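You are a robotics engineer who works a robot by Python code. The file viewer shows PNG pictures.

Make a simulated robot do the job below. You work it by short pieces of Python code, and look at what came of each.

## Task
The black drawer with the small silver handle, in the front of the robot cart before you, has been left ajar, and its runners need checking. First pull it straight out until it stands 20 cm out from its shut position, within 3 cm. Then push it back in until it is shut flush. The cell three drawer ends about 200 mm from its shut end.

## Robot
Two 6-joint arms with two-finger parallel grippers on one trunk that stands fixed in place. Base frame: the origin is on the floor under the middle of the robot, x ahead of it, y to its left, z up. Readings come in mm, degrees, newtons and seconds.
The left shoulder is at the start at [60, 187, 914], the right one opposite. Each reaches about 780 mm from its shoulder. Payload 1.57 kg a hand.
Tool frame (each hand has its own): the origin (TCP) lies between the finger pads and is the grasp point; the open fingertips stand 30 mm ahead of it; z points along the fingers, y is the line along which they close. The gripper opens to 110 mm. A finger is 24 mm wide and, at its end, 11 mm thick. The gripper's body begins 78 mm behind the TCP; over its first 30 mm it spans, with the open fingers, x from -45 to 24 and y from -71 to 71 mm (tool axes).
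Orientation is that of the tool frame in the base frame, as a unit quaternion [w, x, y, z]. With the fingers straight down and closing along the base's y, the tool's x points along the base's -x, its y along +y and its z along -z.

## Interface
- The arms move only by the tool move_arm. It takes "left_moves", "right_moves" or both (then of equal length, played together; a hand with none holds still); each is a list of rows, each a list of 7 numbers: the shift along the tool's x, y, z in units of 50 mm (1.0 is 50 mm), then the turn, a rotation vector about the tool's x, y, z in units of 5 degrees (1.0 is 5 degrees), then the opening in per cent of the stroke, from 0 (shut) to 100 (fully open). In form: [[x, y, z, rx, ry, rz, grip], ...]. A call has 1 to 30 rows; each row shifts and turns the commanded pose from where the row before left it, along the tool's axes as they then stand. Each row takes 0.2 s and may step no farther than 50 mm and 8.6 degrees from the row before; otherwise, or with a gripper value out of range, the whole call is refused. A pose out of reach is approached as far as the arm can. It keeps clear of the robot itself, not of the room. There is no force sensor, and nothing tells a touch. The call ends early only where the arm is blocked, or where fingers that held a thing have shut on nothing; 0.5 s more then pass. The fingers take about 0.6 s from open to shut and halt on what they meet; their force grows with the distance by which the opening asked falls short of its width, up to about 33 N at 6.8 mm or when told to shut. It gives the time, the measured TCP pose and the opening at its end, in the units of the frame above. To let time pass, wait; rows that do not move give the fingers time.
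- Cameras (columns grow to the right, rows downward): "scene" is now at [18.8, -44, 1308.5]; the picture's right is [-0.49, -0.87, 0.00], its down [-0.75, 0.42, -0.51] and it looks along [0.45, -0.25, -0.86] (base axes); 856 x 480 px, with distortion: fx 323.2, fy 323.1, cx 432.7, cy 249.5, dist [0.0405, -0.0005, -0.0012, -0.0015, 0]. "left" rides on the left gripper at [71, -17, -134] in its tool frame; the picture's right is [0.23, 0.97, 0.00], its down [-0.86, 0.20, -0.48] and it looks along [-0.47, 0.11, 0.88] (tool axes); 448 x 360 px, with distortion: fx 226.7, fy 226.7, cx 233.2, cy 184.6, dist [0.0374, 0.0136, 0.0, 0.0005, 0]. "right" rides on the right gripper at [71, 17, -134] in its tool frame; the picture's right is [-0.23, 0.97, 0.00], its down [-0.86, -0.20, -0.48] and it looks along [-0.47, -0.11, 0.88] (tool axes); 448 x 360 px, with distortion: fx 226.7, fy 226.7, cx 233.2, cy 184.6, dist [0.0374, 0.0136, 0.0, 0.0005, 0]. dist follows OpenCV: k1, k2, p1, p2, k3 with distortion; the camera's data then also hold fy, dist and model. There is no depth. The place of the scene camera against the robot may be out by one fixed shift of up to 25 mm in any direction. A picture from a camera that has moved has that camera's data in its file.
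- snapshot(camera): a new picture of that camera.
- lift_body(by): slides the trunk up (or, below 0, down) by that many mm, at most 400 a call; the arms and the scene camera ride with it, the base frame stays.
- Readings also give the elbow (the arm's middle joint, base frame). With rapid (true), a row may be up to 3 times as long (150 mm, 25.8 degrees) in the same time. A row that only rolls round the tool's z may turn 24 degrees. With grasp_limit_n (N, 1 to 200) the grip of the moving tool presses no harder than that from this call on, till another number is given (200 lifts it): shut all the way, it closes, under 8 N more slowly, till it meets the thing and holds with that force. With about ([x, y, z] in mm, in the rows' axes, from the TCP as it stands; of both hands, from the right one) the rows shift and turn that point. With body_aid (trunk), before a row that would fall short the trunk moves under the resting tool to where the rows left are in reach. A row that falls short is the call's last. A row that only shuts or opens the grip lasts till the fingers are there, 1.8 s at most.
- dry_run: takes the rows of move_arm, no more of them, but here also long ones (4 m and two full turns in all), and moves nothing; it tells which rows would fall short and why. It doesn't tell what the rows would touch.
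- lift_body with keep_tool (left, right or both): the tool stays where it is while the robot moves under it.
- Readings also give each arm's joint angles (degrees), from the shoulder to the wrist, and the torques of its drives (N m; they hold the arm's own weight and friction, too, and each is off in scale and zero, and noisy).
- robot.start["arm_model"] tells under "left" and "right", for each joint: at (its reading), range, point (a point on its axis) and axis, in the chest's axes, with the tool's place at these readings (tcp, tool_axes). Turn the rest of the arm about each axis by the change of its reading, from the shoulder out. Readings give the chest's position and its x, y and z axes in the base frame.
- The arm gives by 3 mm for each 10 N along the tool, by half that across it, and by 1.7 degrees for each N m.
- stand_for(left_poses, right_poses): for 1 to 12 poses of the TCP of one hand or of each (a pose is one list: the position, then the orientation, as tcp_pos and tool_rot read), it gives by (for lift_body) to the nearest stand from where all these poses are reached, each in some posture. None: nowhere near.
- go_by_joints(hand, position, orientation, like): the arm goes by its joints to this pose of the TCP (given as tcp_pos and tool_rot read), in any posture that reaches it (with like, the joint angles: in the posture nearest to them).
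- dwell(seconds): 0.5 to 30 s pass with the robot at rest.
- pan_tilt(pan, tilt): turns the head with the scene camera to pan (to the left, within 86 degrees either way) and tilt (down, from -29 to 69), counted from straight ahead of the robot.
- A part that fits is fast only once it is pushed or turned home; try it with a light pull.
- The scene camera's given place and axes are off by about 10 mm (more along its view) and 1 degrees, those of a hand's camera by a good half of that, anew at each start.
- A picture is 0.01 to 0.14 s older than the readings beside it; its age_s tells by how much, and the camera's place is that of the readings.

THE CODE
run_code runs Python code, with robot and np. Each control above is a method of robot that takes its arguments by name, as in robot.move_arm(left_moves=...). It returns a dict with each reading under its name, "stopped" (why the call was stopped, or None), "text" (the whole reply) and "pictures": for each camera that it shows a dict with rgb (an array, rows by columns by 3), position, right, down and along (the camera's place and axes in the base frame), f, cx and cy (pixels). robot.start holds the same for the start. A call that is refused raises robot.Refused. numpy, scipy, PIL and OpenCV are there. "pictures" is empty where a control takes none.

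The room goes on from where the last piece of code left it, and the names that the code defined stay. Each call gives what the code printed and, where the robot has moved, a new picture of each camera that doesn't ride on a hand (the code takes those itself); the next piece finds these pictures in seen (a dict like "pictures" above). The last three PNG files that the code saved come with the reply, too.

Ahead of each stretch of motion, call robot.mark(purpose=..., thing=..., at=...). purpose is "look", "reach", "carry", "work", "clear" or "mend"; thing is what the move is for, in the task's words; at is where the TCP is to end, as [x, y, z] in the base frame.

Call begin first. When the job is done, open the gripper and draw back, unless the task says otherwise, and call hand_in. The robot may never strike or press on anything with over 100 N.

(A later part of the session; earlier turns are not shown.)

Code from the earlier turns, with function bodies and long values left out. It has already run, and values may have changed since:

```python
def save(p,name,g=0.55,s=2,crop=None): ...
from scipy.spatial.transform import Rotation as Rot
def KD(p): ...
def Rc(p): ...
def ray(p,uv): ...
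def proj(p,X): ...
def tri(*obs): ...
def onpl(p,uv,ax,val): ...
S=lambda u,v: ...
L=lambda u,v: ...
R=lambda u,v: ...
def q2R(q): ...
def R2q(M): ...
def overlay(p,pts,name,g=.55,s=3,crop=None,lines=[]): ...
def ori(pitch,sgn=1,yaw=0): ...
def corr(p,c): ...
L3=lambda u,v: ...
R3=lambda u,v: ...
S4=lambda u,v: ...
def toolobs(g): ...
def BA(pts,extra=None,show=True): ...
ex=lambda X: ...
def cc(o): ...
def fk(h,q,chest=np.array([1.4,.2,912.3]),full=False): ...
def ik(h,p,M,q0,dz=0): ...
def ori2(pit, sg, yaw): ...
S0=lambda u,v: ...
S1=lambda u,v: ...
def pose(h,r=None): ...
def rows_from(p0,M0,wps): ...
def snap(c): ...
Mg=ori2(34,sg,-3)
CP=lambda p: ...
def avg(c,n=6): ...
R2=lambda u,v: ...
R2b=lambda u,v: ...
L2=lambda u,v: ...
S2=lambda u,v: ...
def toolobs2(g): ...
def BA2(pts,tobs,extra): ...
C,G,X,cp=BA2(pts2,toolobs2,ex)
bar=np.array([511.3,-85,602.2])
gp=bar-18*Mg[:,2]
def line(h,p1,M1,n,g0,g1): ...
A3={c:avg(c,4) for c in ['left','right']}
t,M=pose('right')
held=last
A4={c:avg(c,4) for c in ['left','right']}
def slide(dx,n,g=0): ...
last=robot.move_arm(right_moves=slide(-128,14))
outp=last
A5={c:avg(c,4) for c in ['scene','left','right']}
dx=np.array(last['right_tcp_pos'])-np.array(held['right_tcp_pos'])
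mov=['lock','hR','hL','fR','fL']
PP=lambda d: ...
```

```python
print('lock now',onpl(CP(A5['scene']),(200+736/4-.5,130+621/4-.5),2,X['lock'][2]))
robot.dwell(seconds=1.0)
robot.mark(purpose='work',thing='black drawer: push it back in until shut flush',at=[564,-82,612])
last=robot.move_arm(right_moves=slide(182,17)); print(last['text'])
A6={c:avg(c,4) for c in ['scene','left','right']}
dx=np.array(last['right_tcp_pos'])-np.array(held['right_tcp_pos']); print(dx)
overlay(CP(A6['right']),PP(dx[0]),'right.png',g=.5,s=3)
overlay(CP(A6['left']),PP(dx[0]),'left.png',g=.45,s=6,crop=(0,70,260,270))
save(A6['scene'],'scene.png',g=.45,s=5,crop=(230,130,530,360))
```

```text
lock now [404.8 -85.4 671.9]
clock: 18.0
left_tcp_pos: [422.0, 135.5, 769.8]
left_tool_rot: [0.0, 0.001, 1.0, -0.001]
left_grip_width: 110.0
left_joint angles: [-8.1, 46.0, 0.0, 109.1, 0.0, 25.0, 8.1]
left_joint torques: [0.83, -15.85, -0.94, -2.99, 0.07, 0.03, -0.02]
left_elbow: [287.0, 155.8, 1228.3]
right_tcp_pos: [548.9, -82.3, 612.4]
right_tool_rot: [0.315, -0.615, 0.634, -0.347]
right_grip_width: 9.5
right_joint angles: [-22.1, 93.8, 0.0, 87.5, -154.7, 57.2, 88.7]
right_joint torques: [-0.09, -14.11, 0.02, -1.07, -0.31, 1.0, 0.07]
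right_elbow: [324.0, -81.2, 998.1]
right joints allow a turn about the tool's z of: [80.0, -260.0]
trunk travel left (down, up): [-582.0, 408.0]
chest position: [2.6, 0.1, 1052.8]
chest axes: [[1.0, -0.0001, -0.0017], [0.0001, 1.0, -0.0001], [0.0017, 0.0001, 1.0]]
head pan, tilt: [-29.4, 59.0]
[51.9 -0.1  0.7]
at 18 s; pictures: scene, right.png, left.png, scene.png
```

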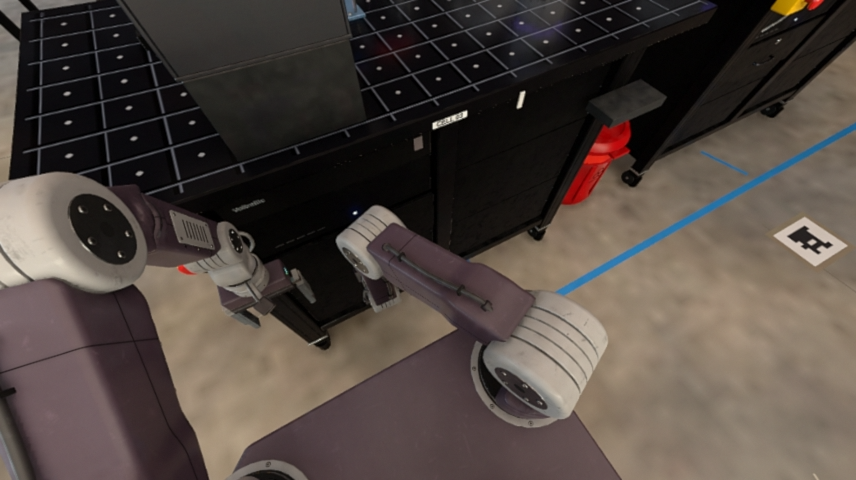

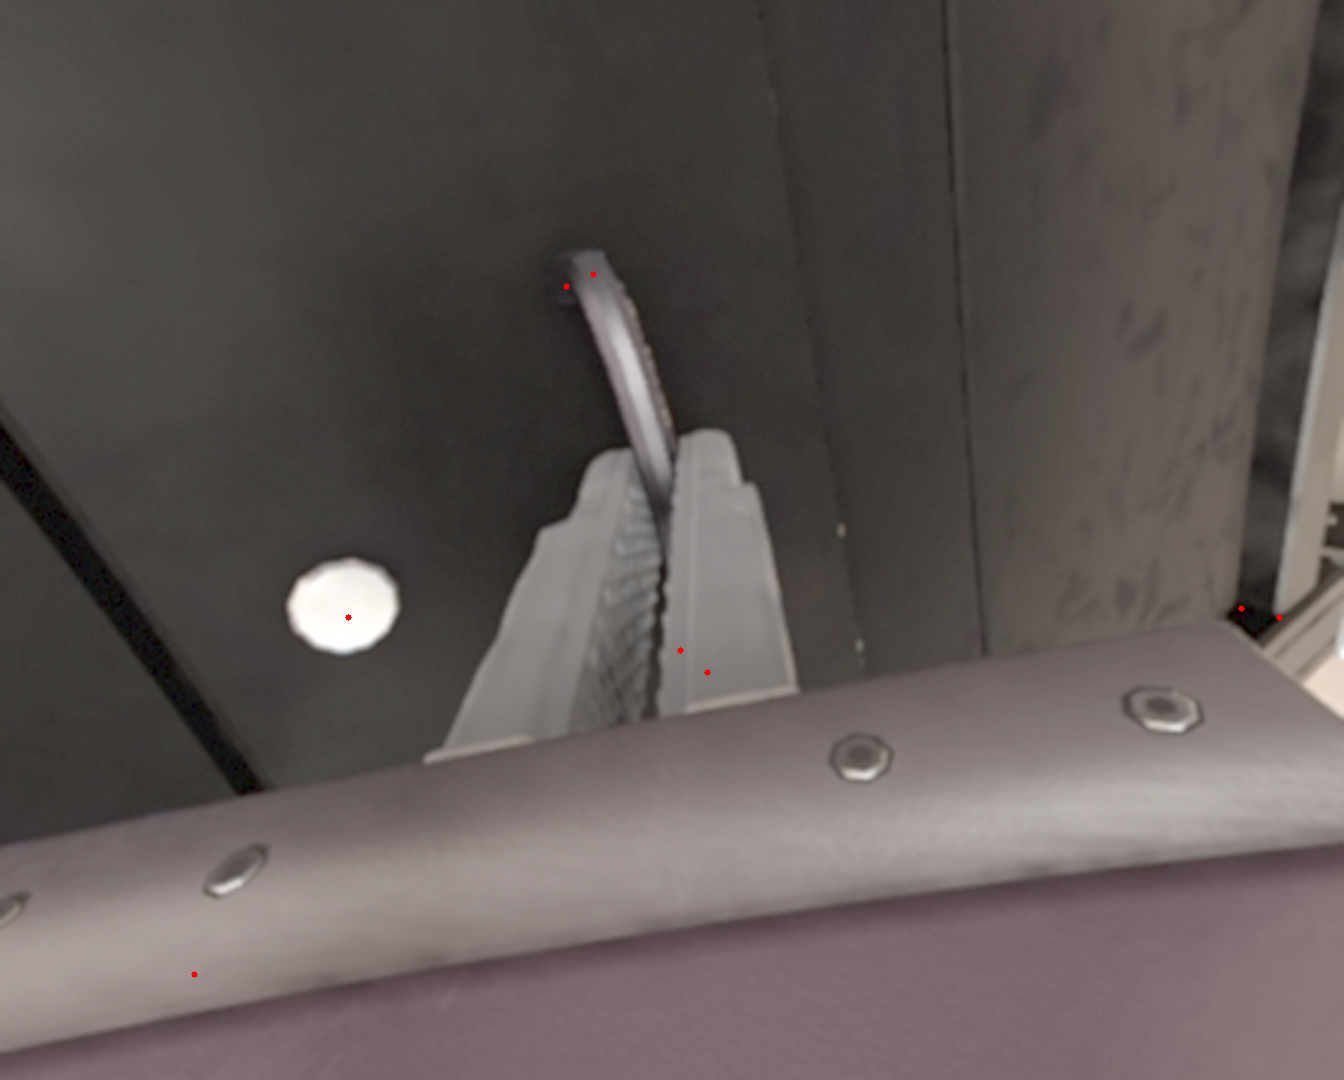

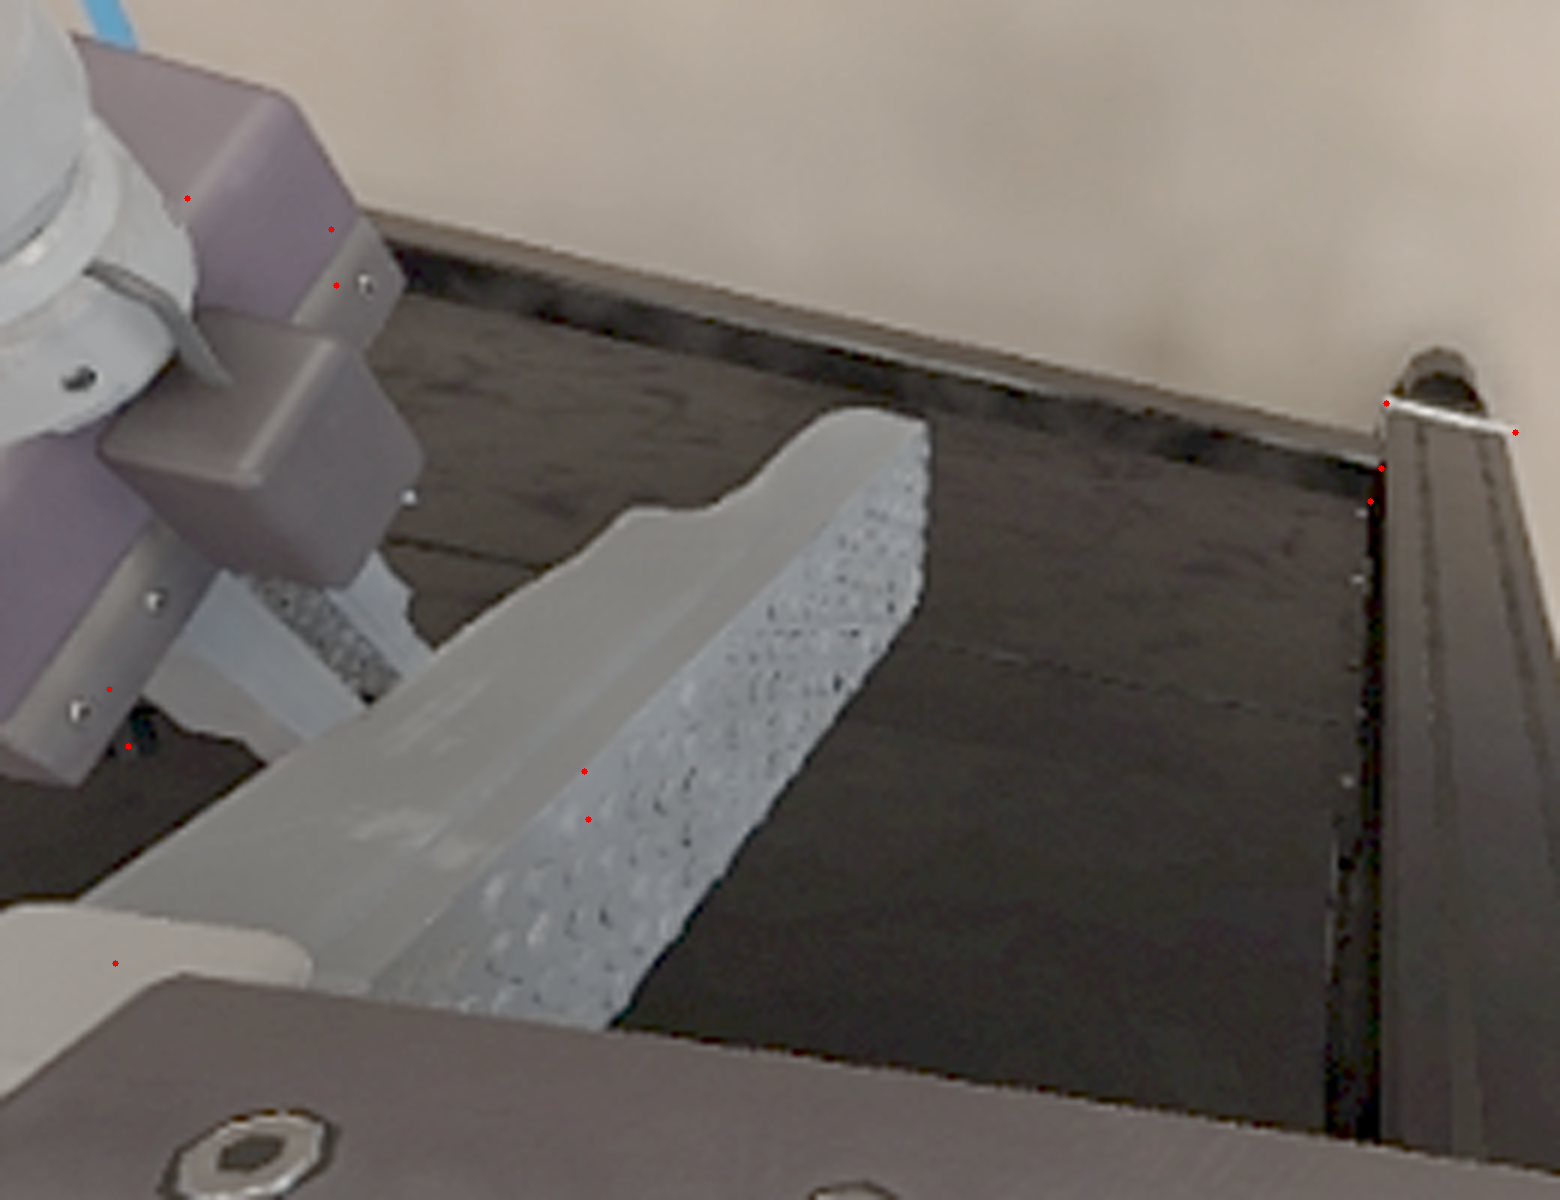

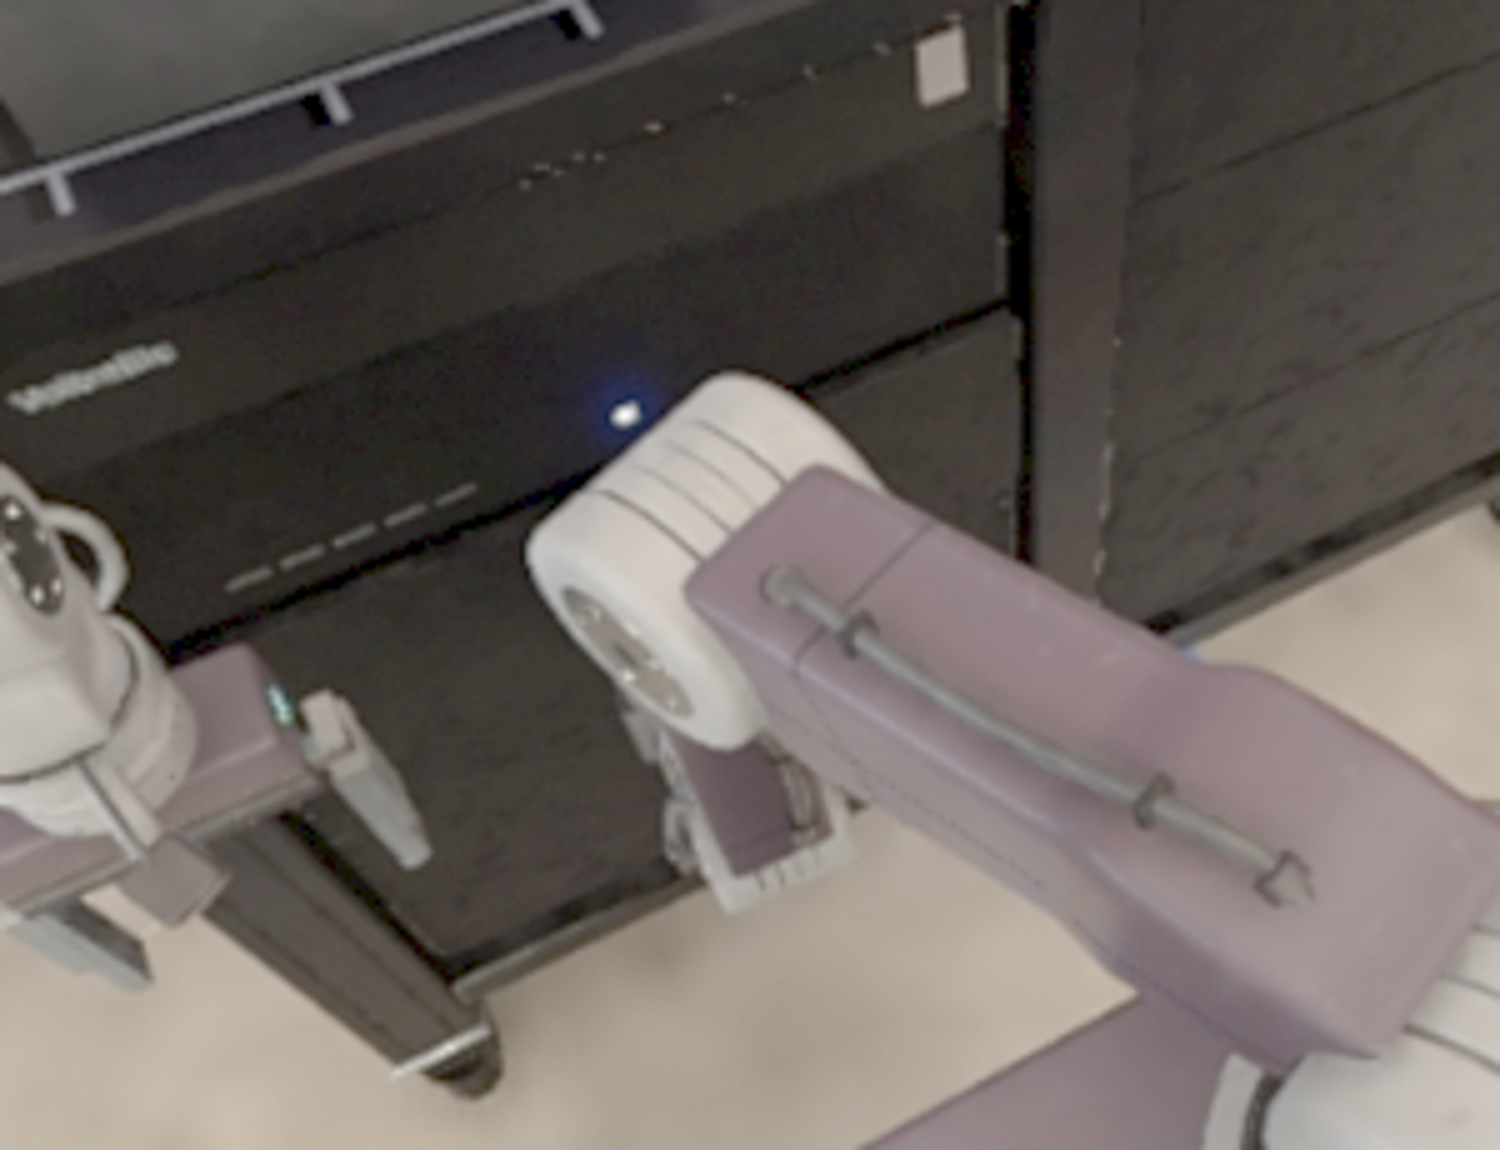

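```python
before=last
last=robot.move_arm(right_moves=slide(19,5)); print(last['text'])
A7={c:avg(c,4) for c in ['scene','left','right']}
dx=np.array(last['right_tcp_pos'])-np.array(held['right_tcp_pos']); print(dx,np.array(last['right_tcp_pos'])-np.array(before['right_tcp_pos']))
overlay(CP(A7['right']),PP(dx[0]),'right.png',g=.5,s=3)
overlay(CP(A7['left']),PP(dx[0]),'left.png',g=.45,s=6,crop=(0,70,260,270))
save(A7['scene'],'scene.png',g=.45,s=5,crop=(230,130,530,360))
```

```text
clock: 19.2
left_tcp_pos: [419.8, 135.8, 772.0]
left_tool_rot: [0.001, 0.001, 1.0, -0.001]
left_grip_width: 110.0
left_joint angles: [-8.1, 46.1, 0.0, 108.8, 0.0, 25.1, 8.1]
left_joint torques: [0.82, -15.15, -1.03, -3.53, 0.07, 0.07, -0.01]
left_elbow: [287.0, 155.8, 1228.3]
right_tcp_pos: [557.0, -82.7, 610.9]
right_tool_rot: [0.312, -0.618, 0.634, -0.345]
right_grip_width: 9.9
right_joint angles: [-21.4, 94.0, 0.0, 85.0, -154.7, 54.5, 87.5]
right_joint torques: [5.18, -21.71, 0.21, -9.3, -0.1, 3.55, -0.06]
right_elbow: [320.3, -82.5, 999.8]
right joints allow a turn about the tool's z of: [80.0, -260.0]
trunk travel left (down, up): [-582.0, 408.0]
chest position: [-2.2, 0.4, 1052.2]
chest axes: [[1.0, -0.0001, 0.0019], [0.0001, 1.0, -0.0005], [-0.0019, 0.0005, 1.0]]
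head pan, tilt: [-29.4, 59.0]
[60.  -0.5 -0.8] [ 8.1 -0.4 -1.5]
at 19 s; pictures: scene, right.png, left.png, scene.png
```

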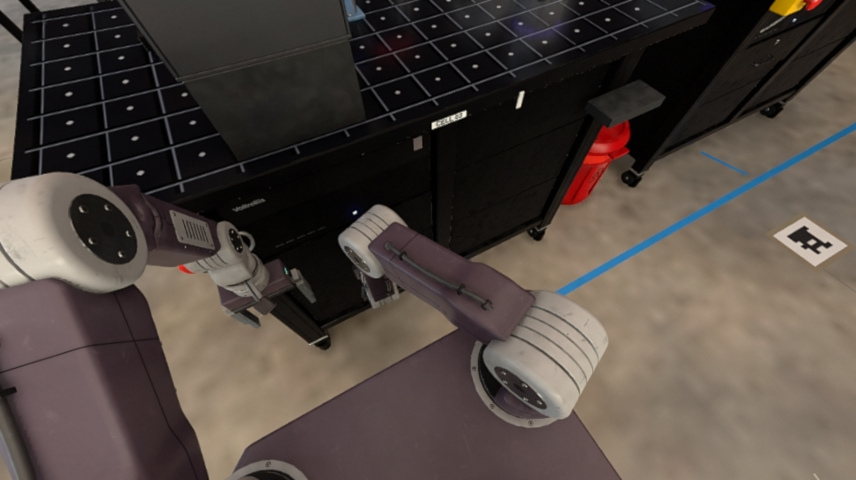

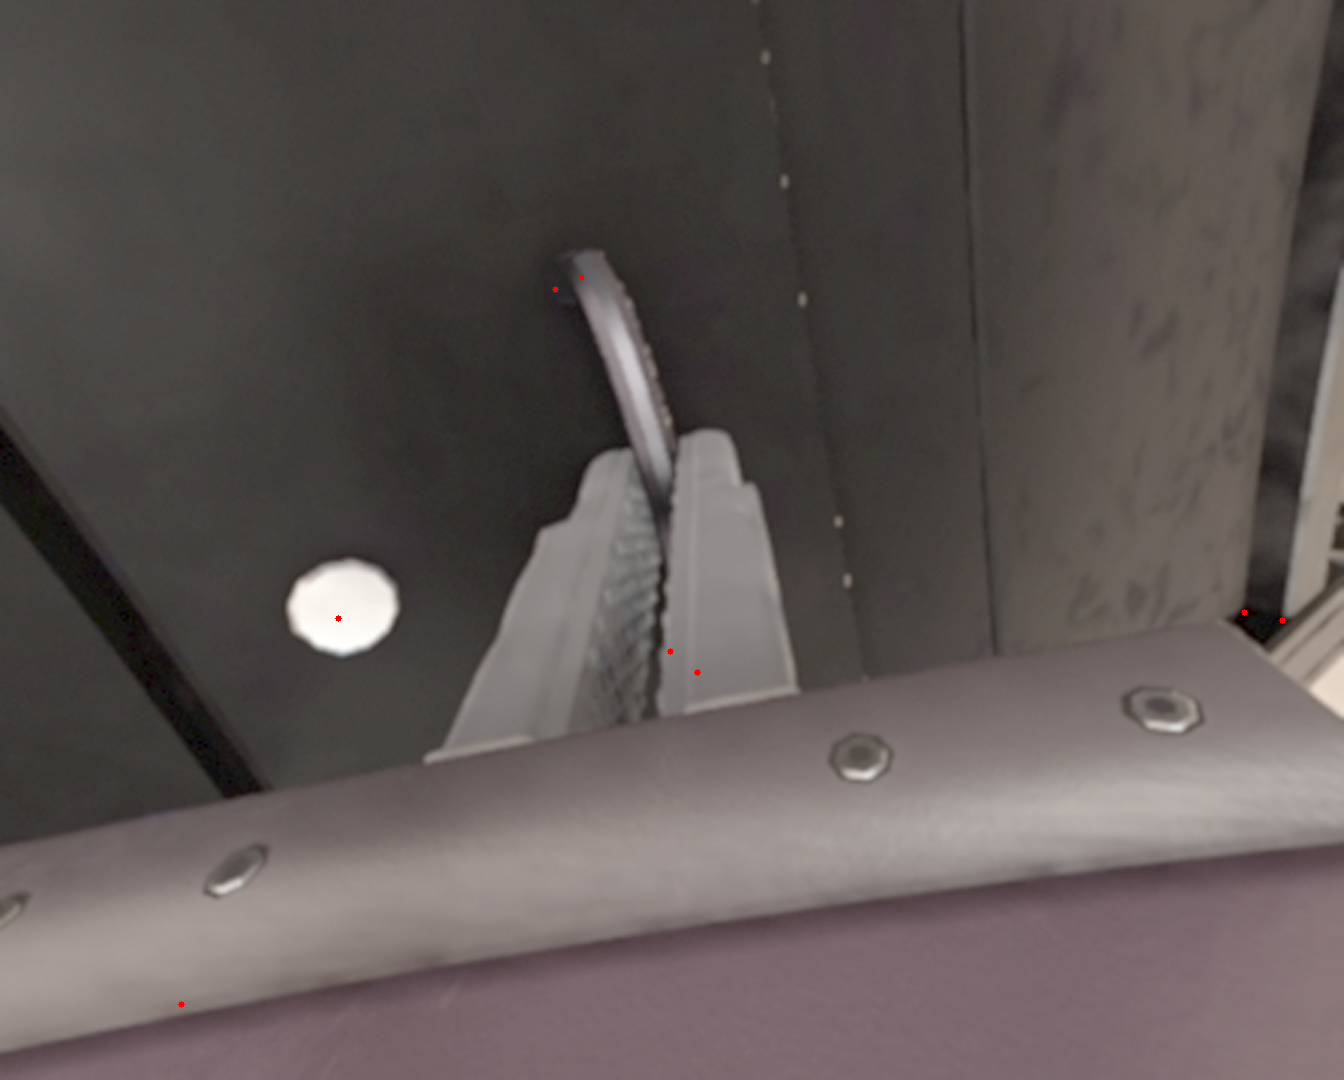

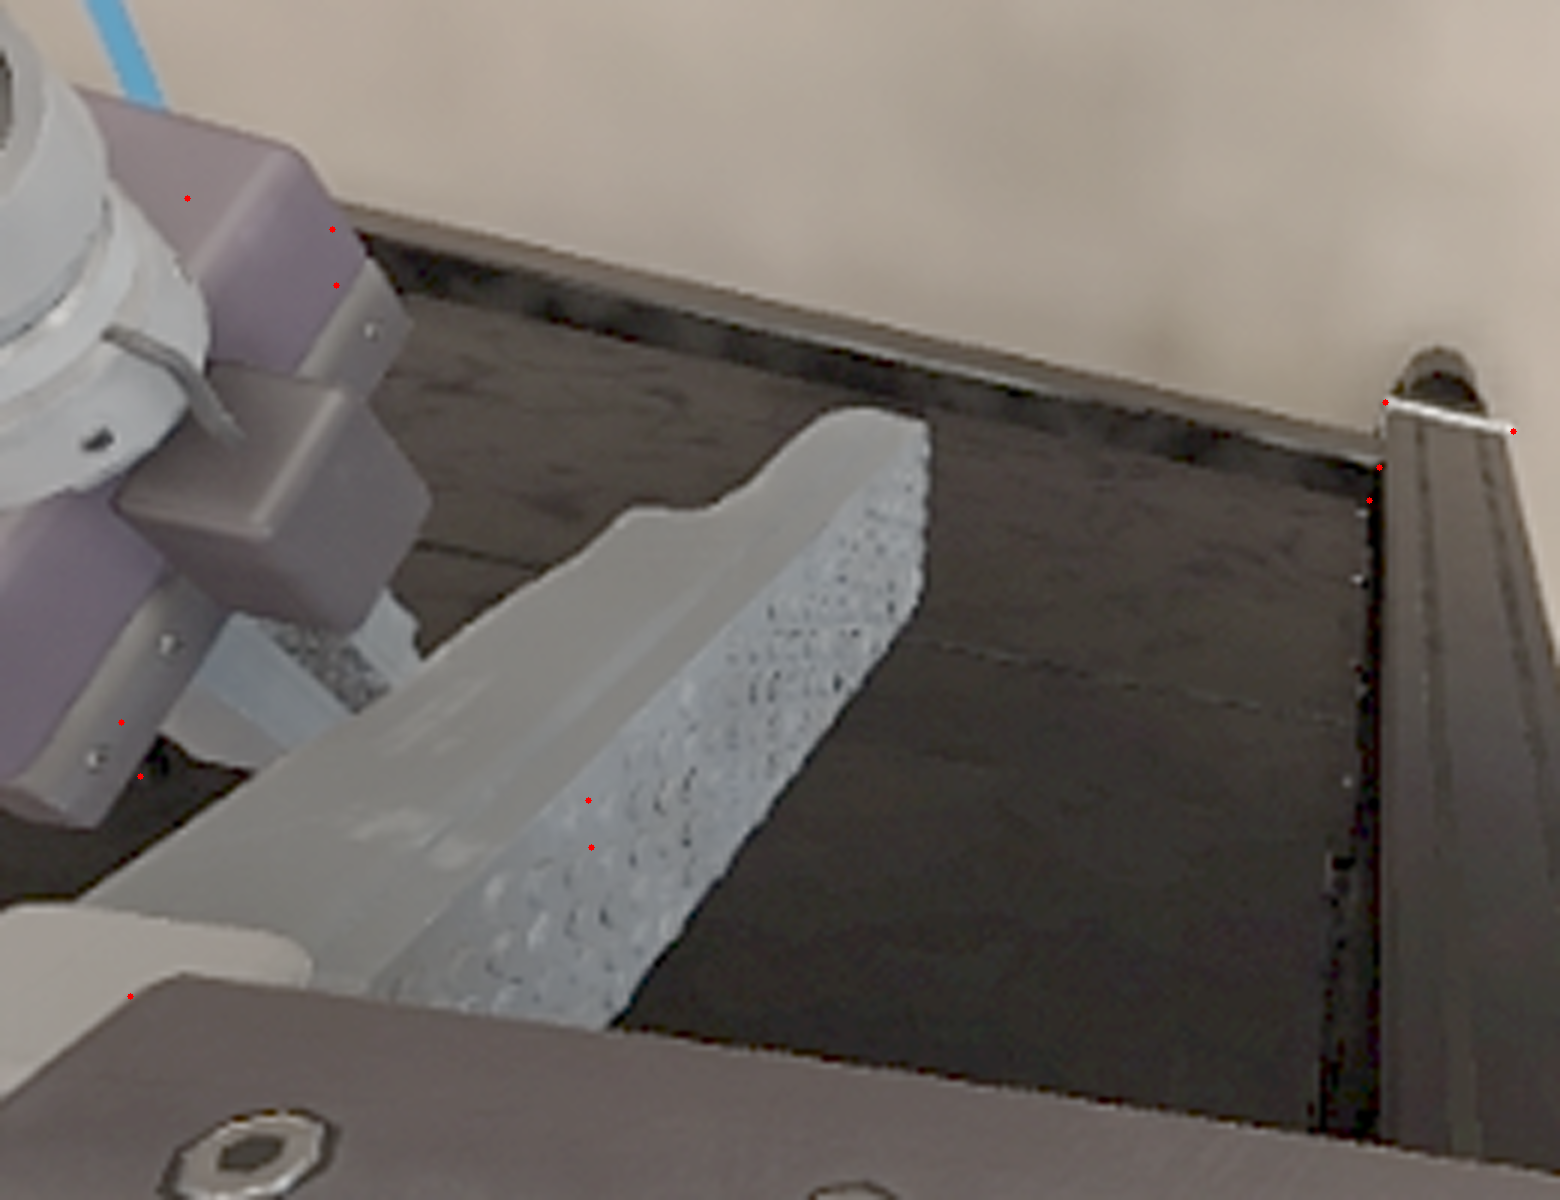

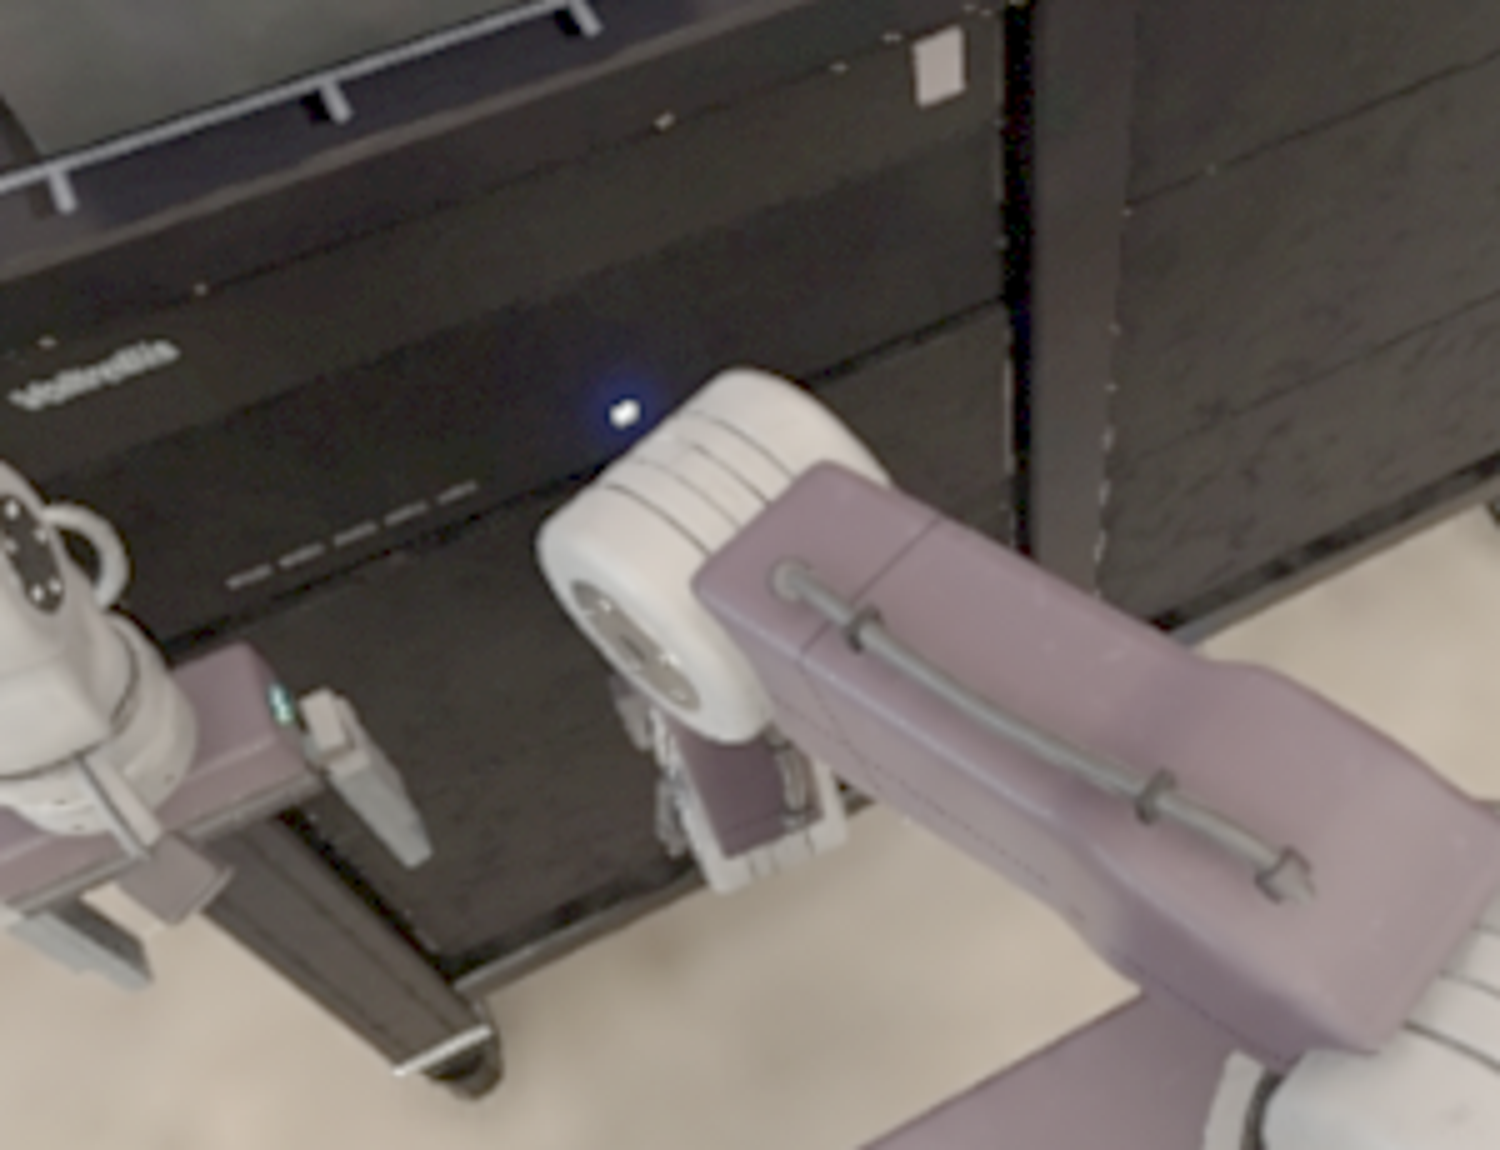

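```python
t,M=pose('right'); print('stroke',t[0]-outp['right_tcp_pos'][0])
end=t-120*M[:,2]
robot.mark(purpose='clear',thing='silver handle of the black drawer',at=end.round().tolist())
e=(M.T@np.array([-5,0,0])/50).tolist()
rows=[e+[0,0,0,0],e+[0,0,0,0],[0,0,0,0,0,0,19]]+[[0,0,-d/50,0,0,0,g] for d,g in [(10,19),(20,19),(28,40),(28,70),(22,100),(12,100)]]
last=robot.move_arm(right_moves=rows); print(last['text'])
A8={c:avg(c,6) for c in ['scene','left','right']}
overlay(CP(A8['right']),PP(60),'right.png',g=.5,s=3)
overlay(CP(A8['left']),PP(60),'left.png',g=.45,s=6,crop=(0,70,260,270))
save(A8['scene'],'scene.png',g=.45,s=5,crop=(230,130,530,360))
```

```text
stroke 188.39999999999998
clock: 21.7
left_tcp_pos: [422.3, 135.7, 769.4]
left_tool_rot: [0.0, 0.001, 1.0, -0.001]
left_grip_width: 110.0
left_joint angles: [-8.1, 46.0, 0.0, 109.0, 0.0, 25.0, 8.1]
left_joint torques: [0.73, -15.73, -1.0, -3.0, 0.11, -0.04, -0.03]
left_elbow: [287.0, 155.8, 1228.3]
right_tcp_pos: [459.4, -78.1, 678.4]
right_tool_rot: [0.318, -0.616, 0.632, -0.345]
right_grip_width: 109.9
right_joint angles: [-31.5, 81.4, 0.0, 118.9, -150.5, 73.4, 100.2]
right_joint torques: [0.97, -11.31, 0.08, 0.56, 0.11, 0.95, -0.07]
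right_elbow: [304.9, -34.2, 1063.2]
right joints allow a turn about the tool's z of: [70.0, -270.0]
trunk travel left (down, up): [-582.0, 408.0]
chest position: [1.6, 0.4, 1052.1]
chest axes: [[1.0, 0.0, -0.0015], [0.0, 1.0, -0.0004], [0.0015, 0.0004, 1.0]]
head pan, tilt: [-29.4, 59.0]
at 22 s; pictures: scene, right.png, left.png, scene.png
```

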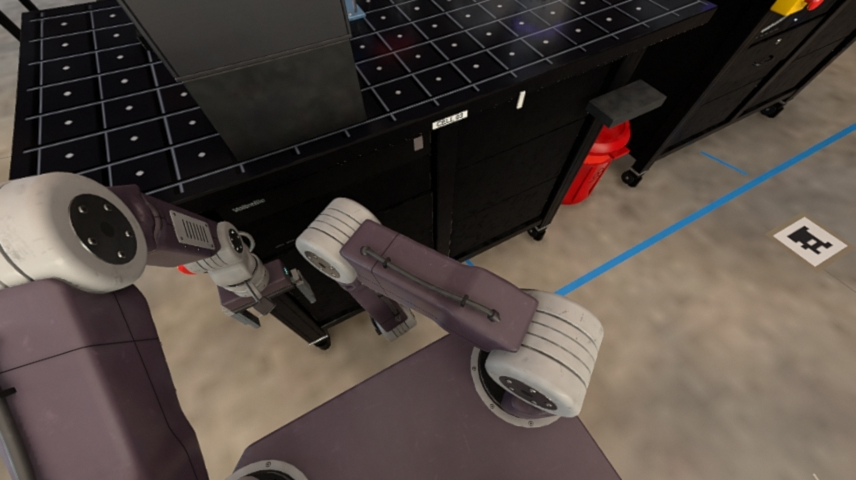

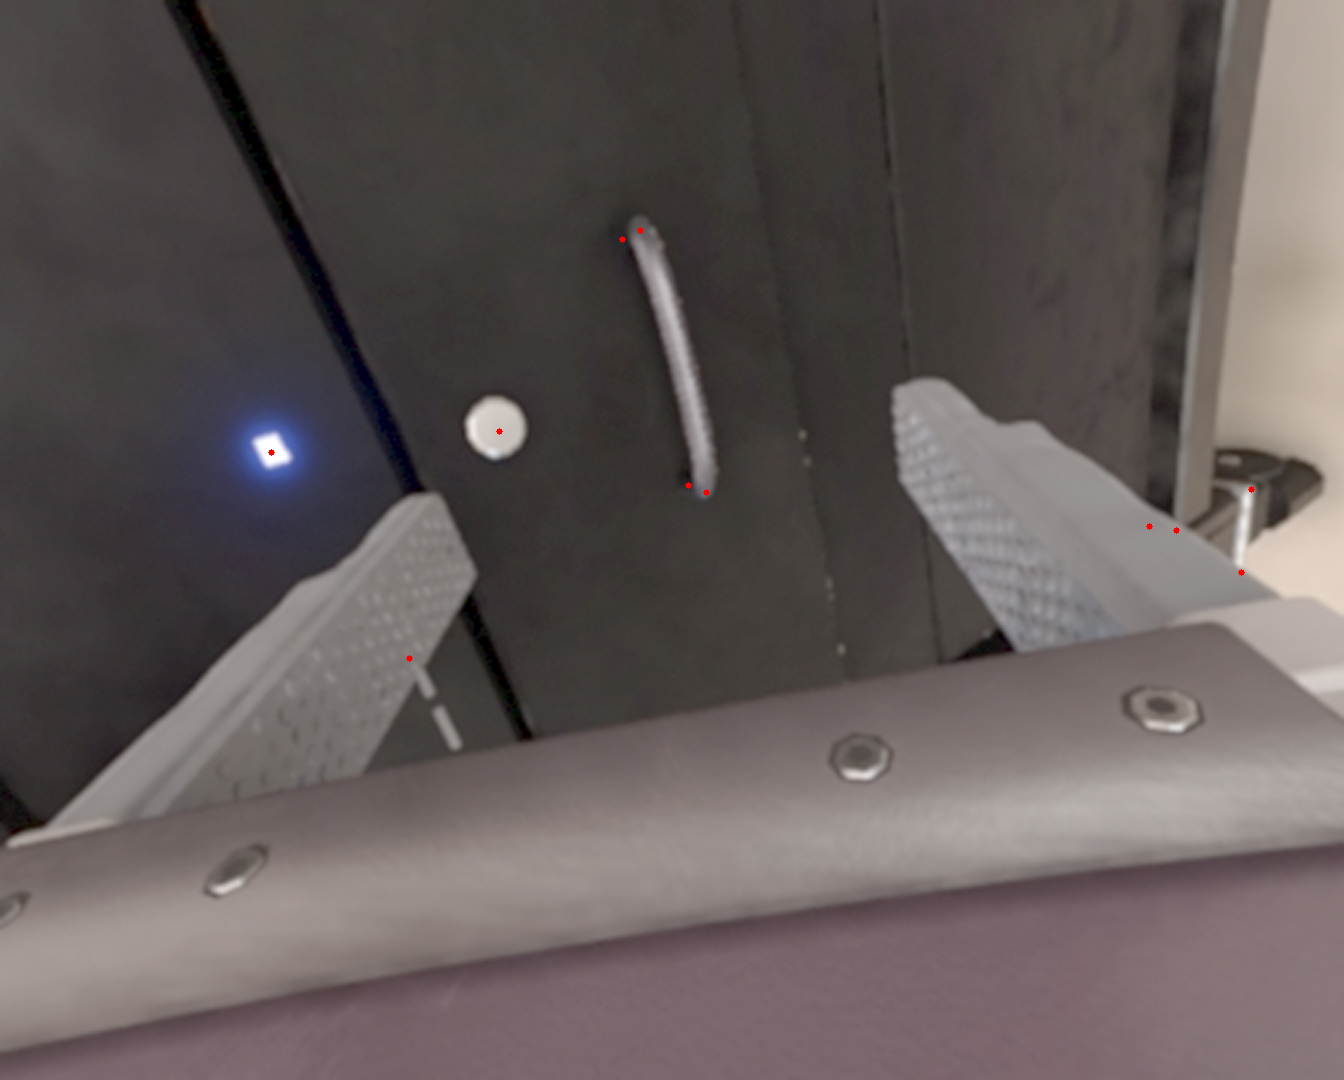

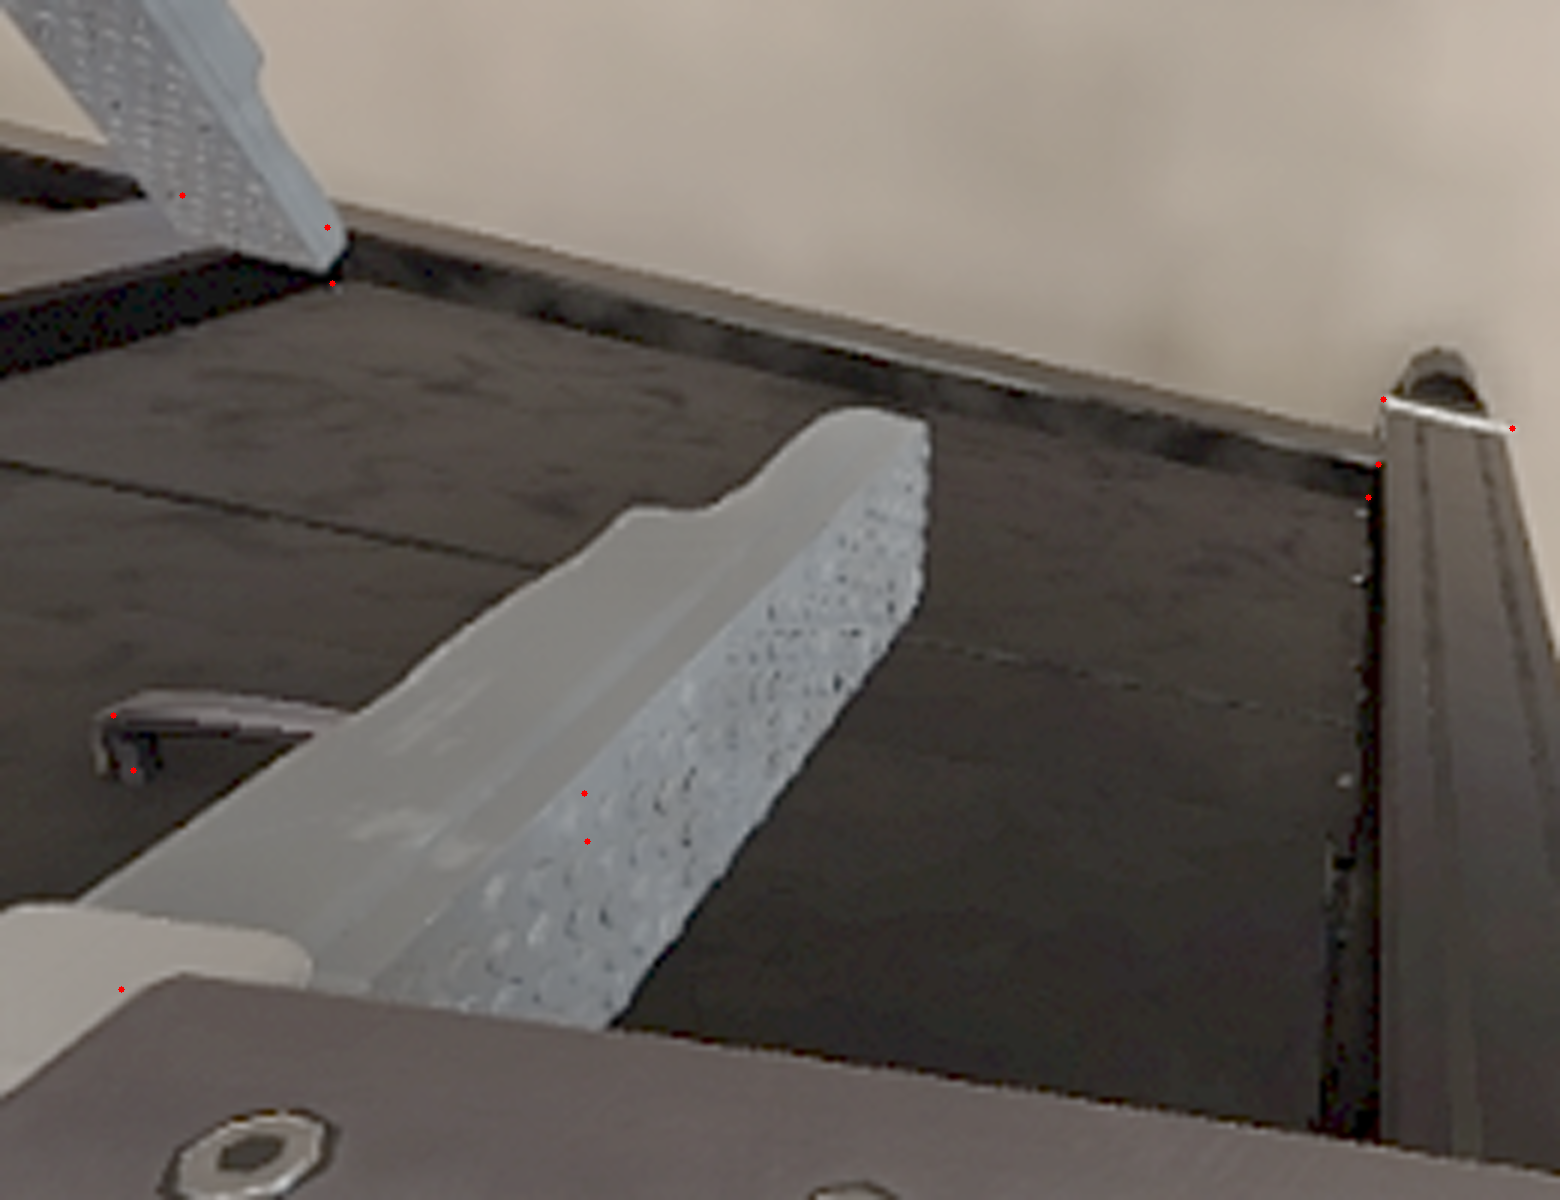

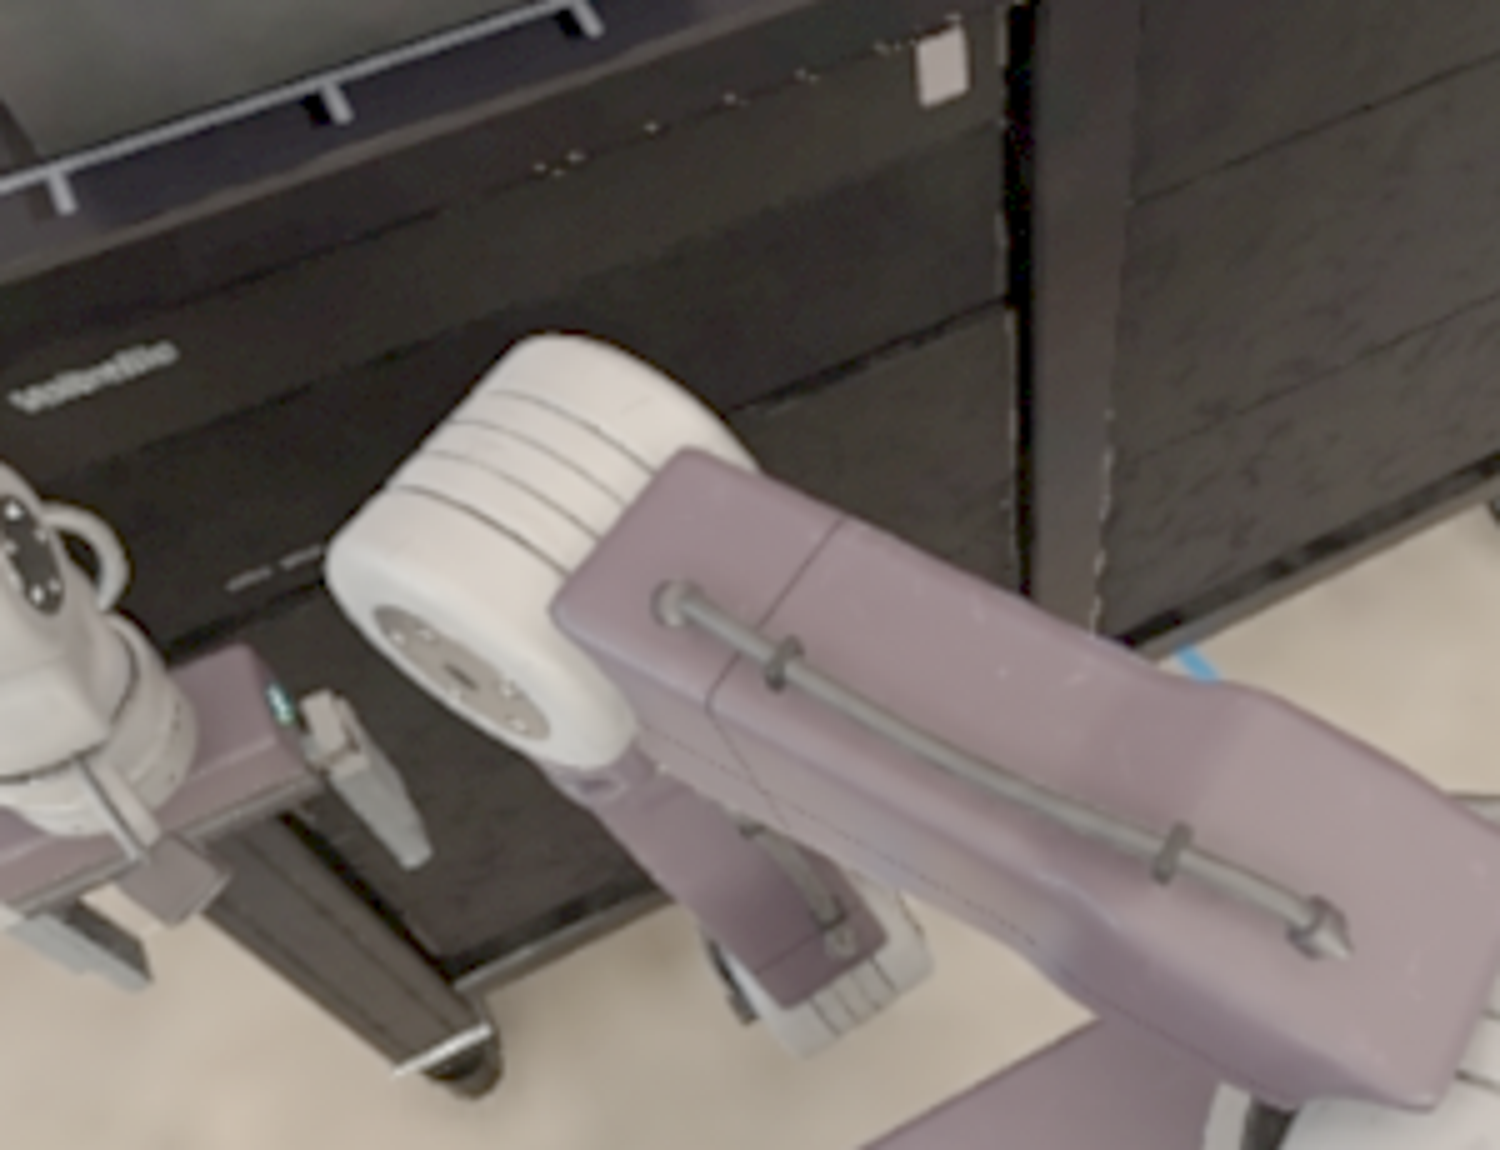

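```python
l8=CP(A8['left']); r8=CP(A8['right']); s8=CP(A8['scene'])
print('bar now',[onpl(l8,(u/6-.5,70+v/6-.5),2,602.2) for u,v in [(250,712),(310,720)]],'expected x',510.3+60)
print('right end',tri((l8,(114/6-.5,70+717/6-.5)),(r8,(641/3-.5,230/3-.5))),'expected',X['hR']+[60,0,0])
def edge(obs):
    A=[];b=[]
    for p,uv in obs:
        o,d=ray(p,uv); n=np.array([d[2],-d[0]]); n/=np.linalg.norm(n); A.append(n); b.append(n@o[[0,2]])
    return np.linalg.lstsq(np.array(A),np.array(b),rcond=None)[0]
s=lambda u,v:(s8,(230+u/5-.5,130+v/5-.5)); rr=lambda u,v:(r8,(u/3-.5,v/3-.5))
print('panel lower edge x,z',edge([s(1003,297),s(850,355),rr(166,0),rr(405,490)]))
print('drawer top edge x,z',edge([s(1008,308),s(853,367),rr(203,0),rr(427,488)]))
```

```text
bar now [array([ 571.6, -106.8,  602.2]), array([571. , -94.2, 602.2])] expected x 570.3
right end (array([ 579.6, -136. ,  601.7]), [0.3, 0.3]) expected [ 579.  -136.   602.2]
panel lower edge x,z [602.4 708.7]
drawer top edge x,z [599.2 701.4]
at 22 s; pictures: none, as the robot has not moved
```

Request:
hand_in()

```text
Handed in.
```

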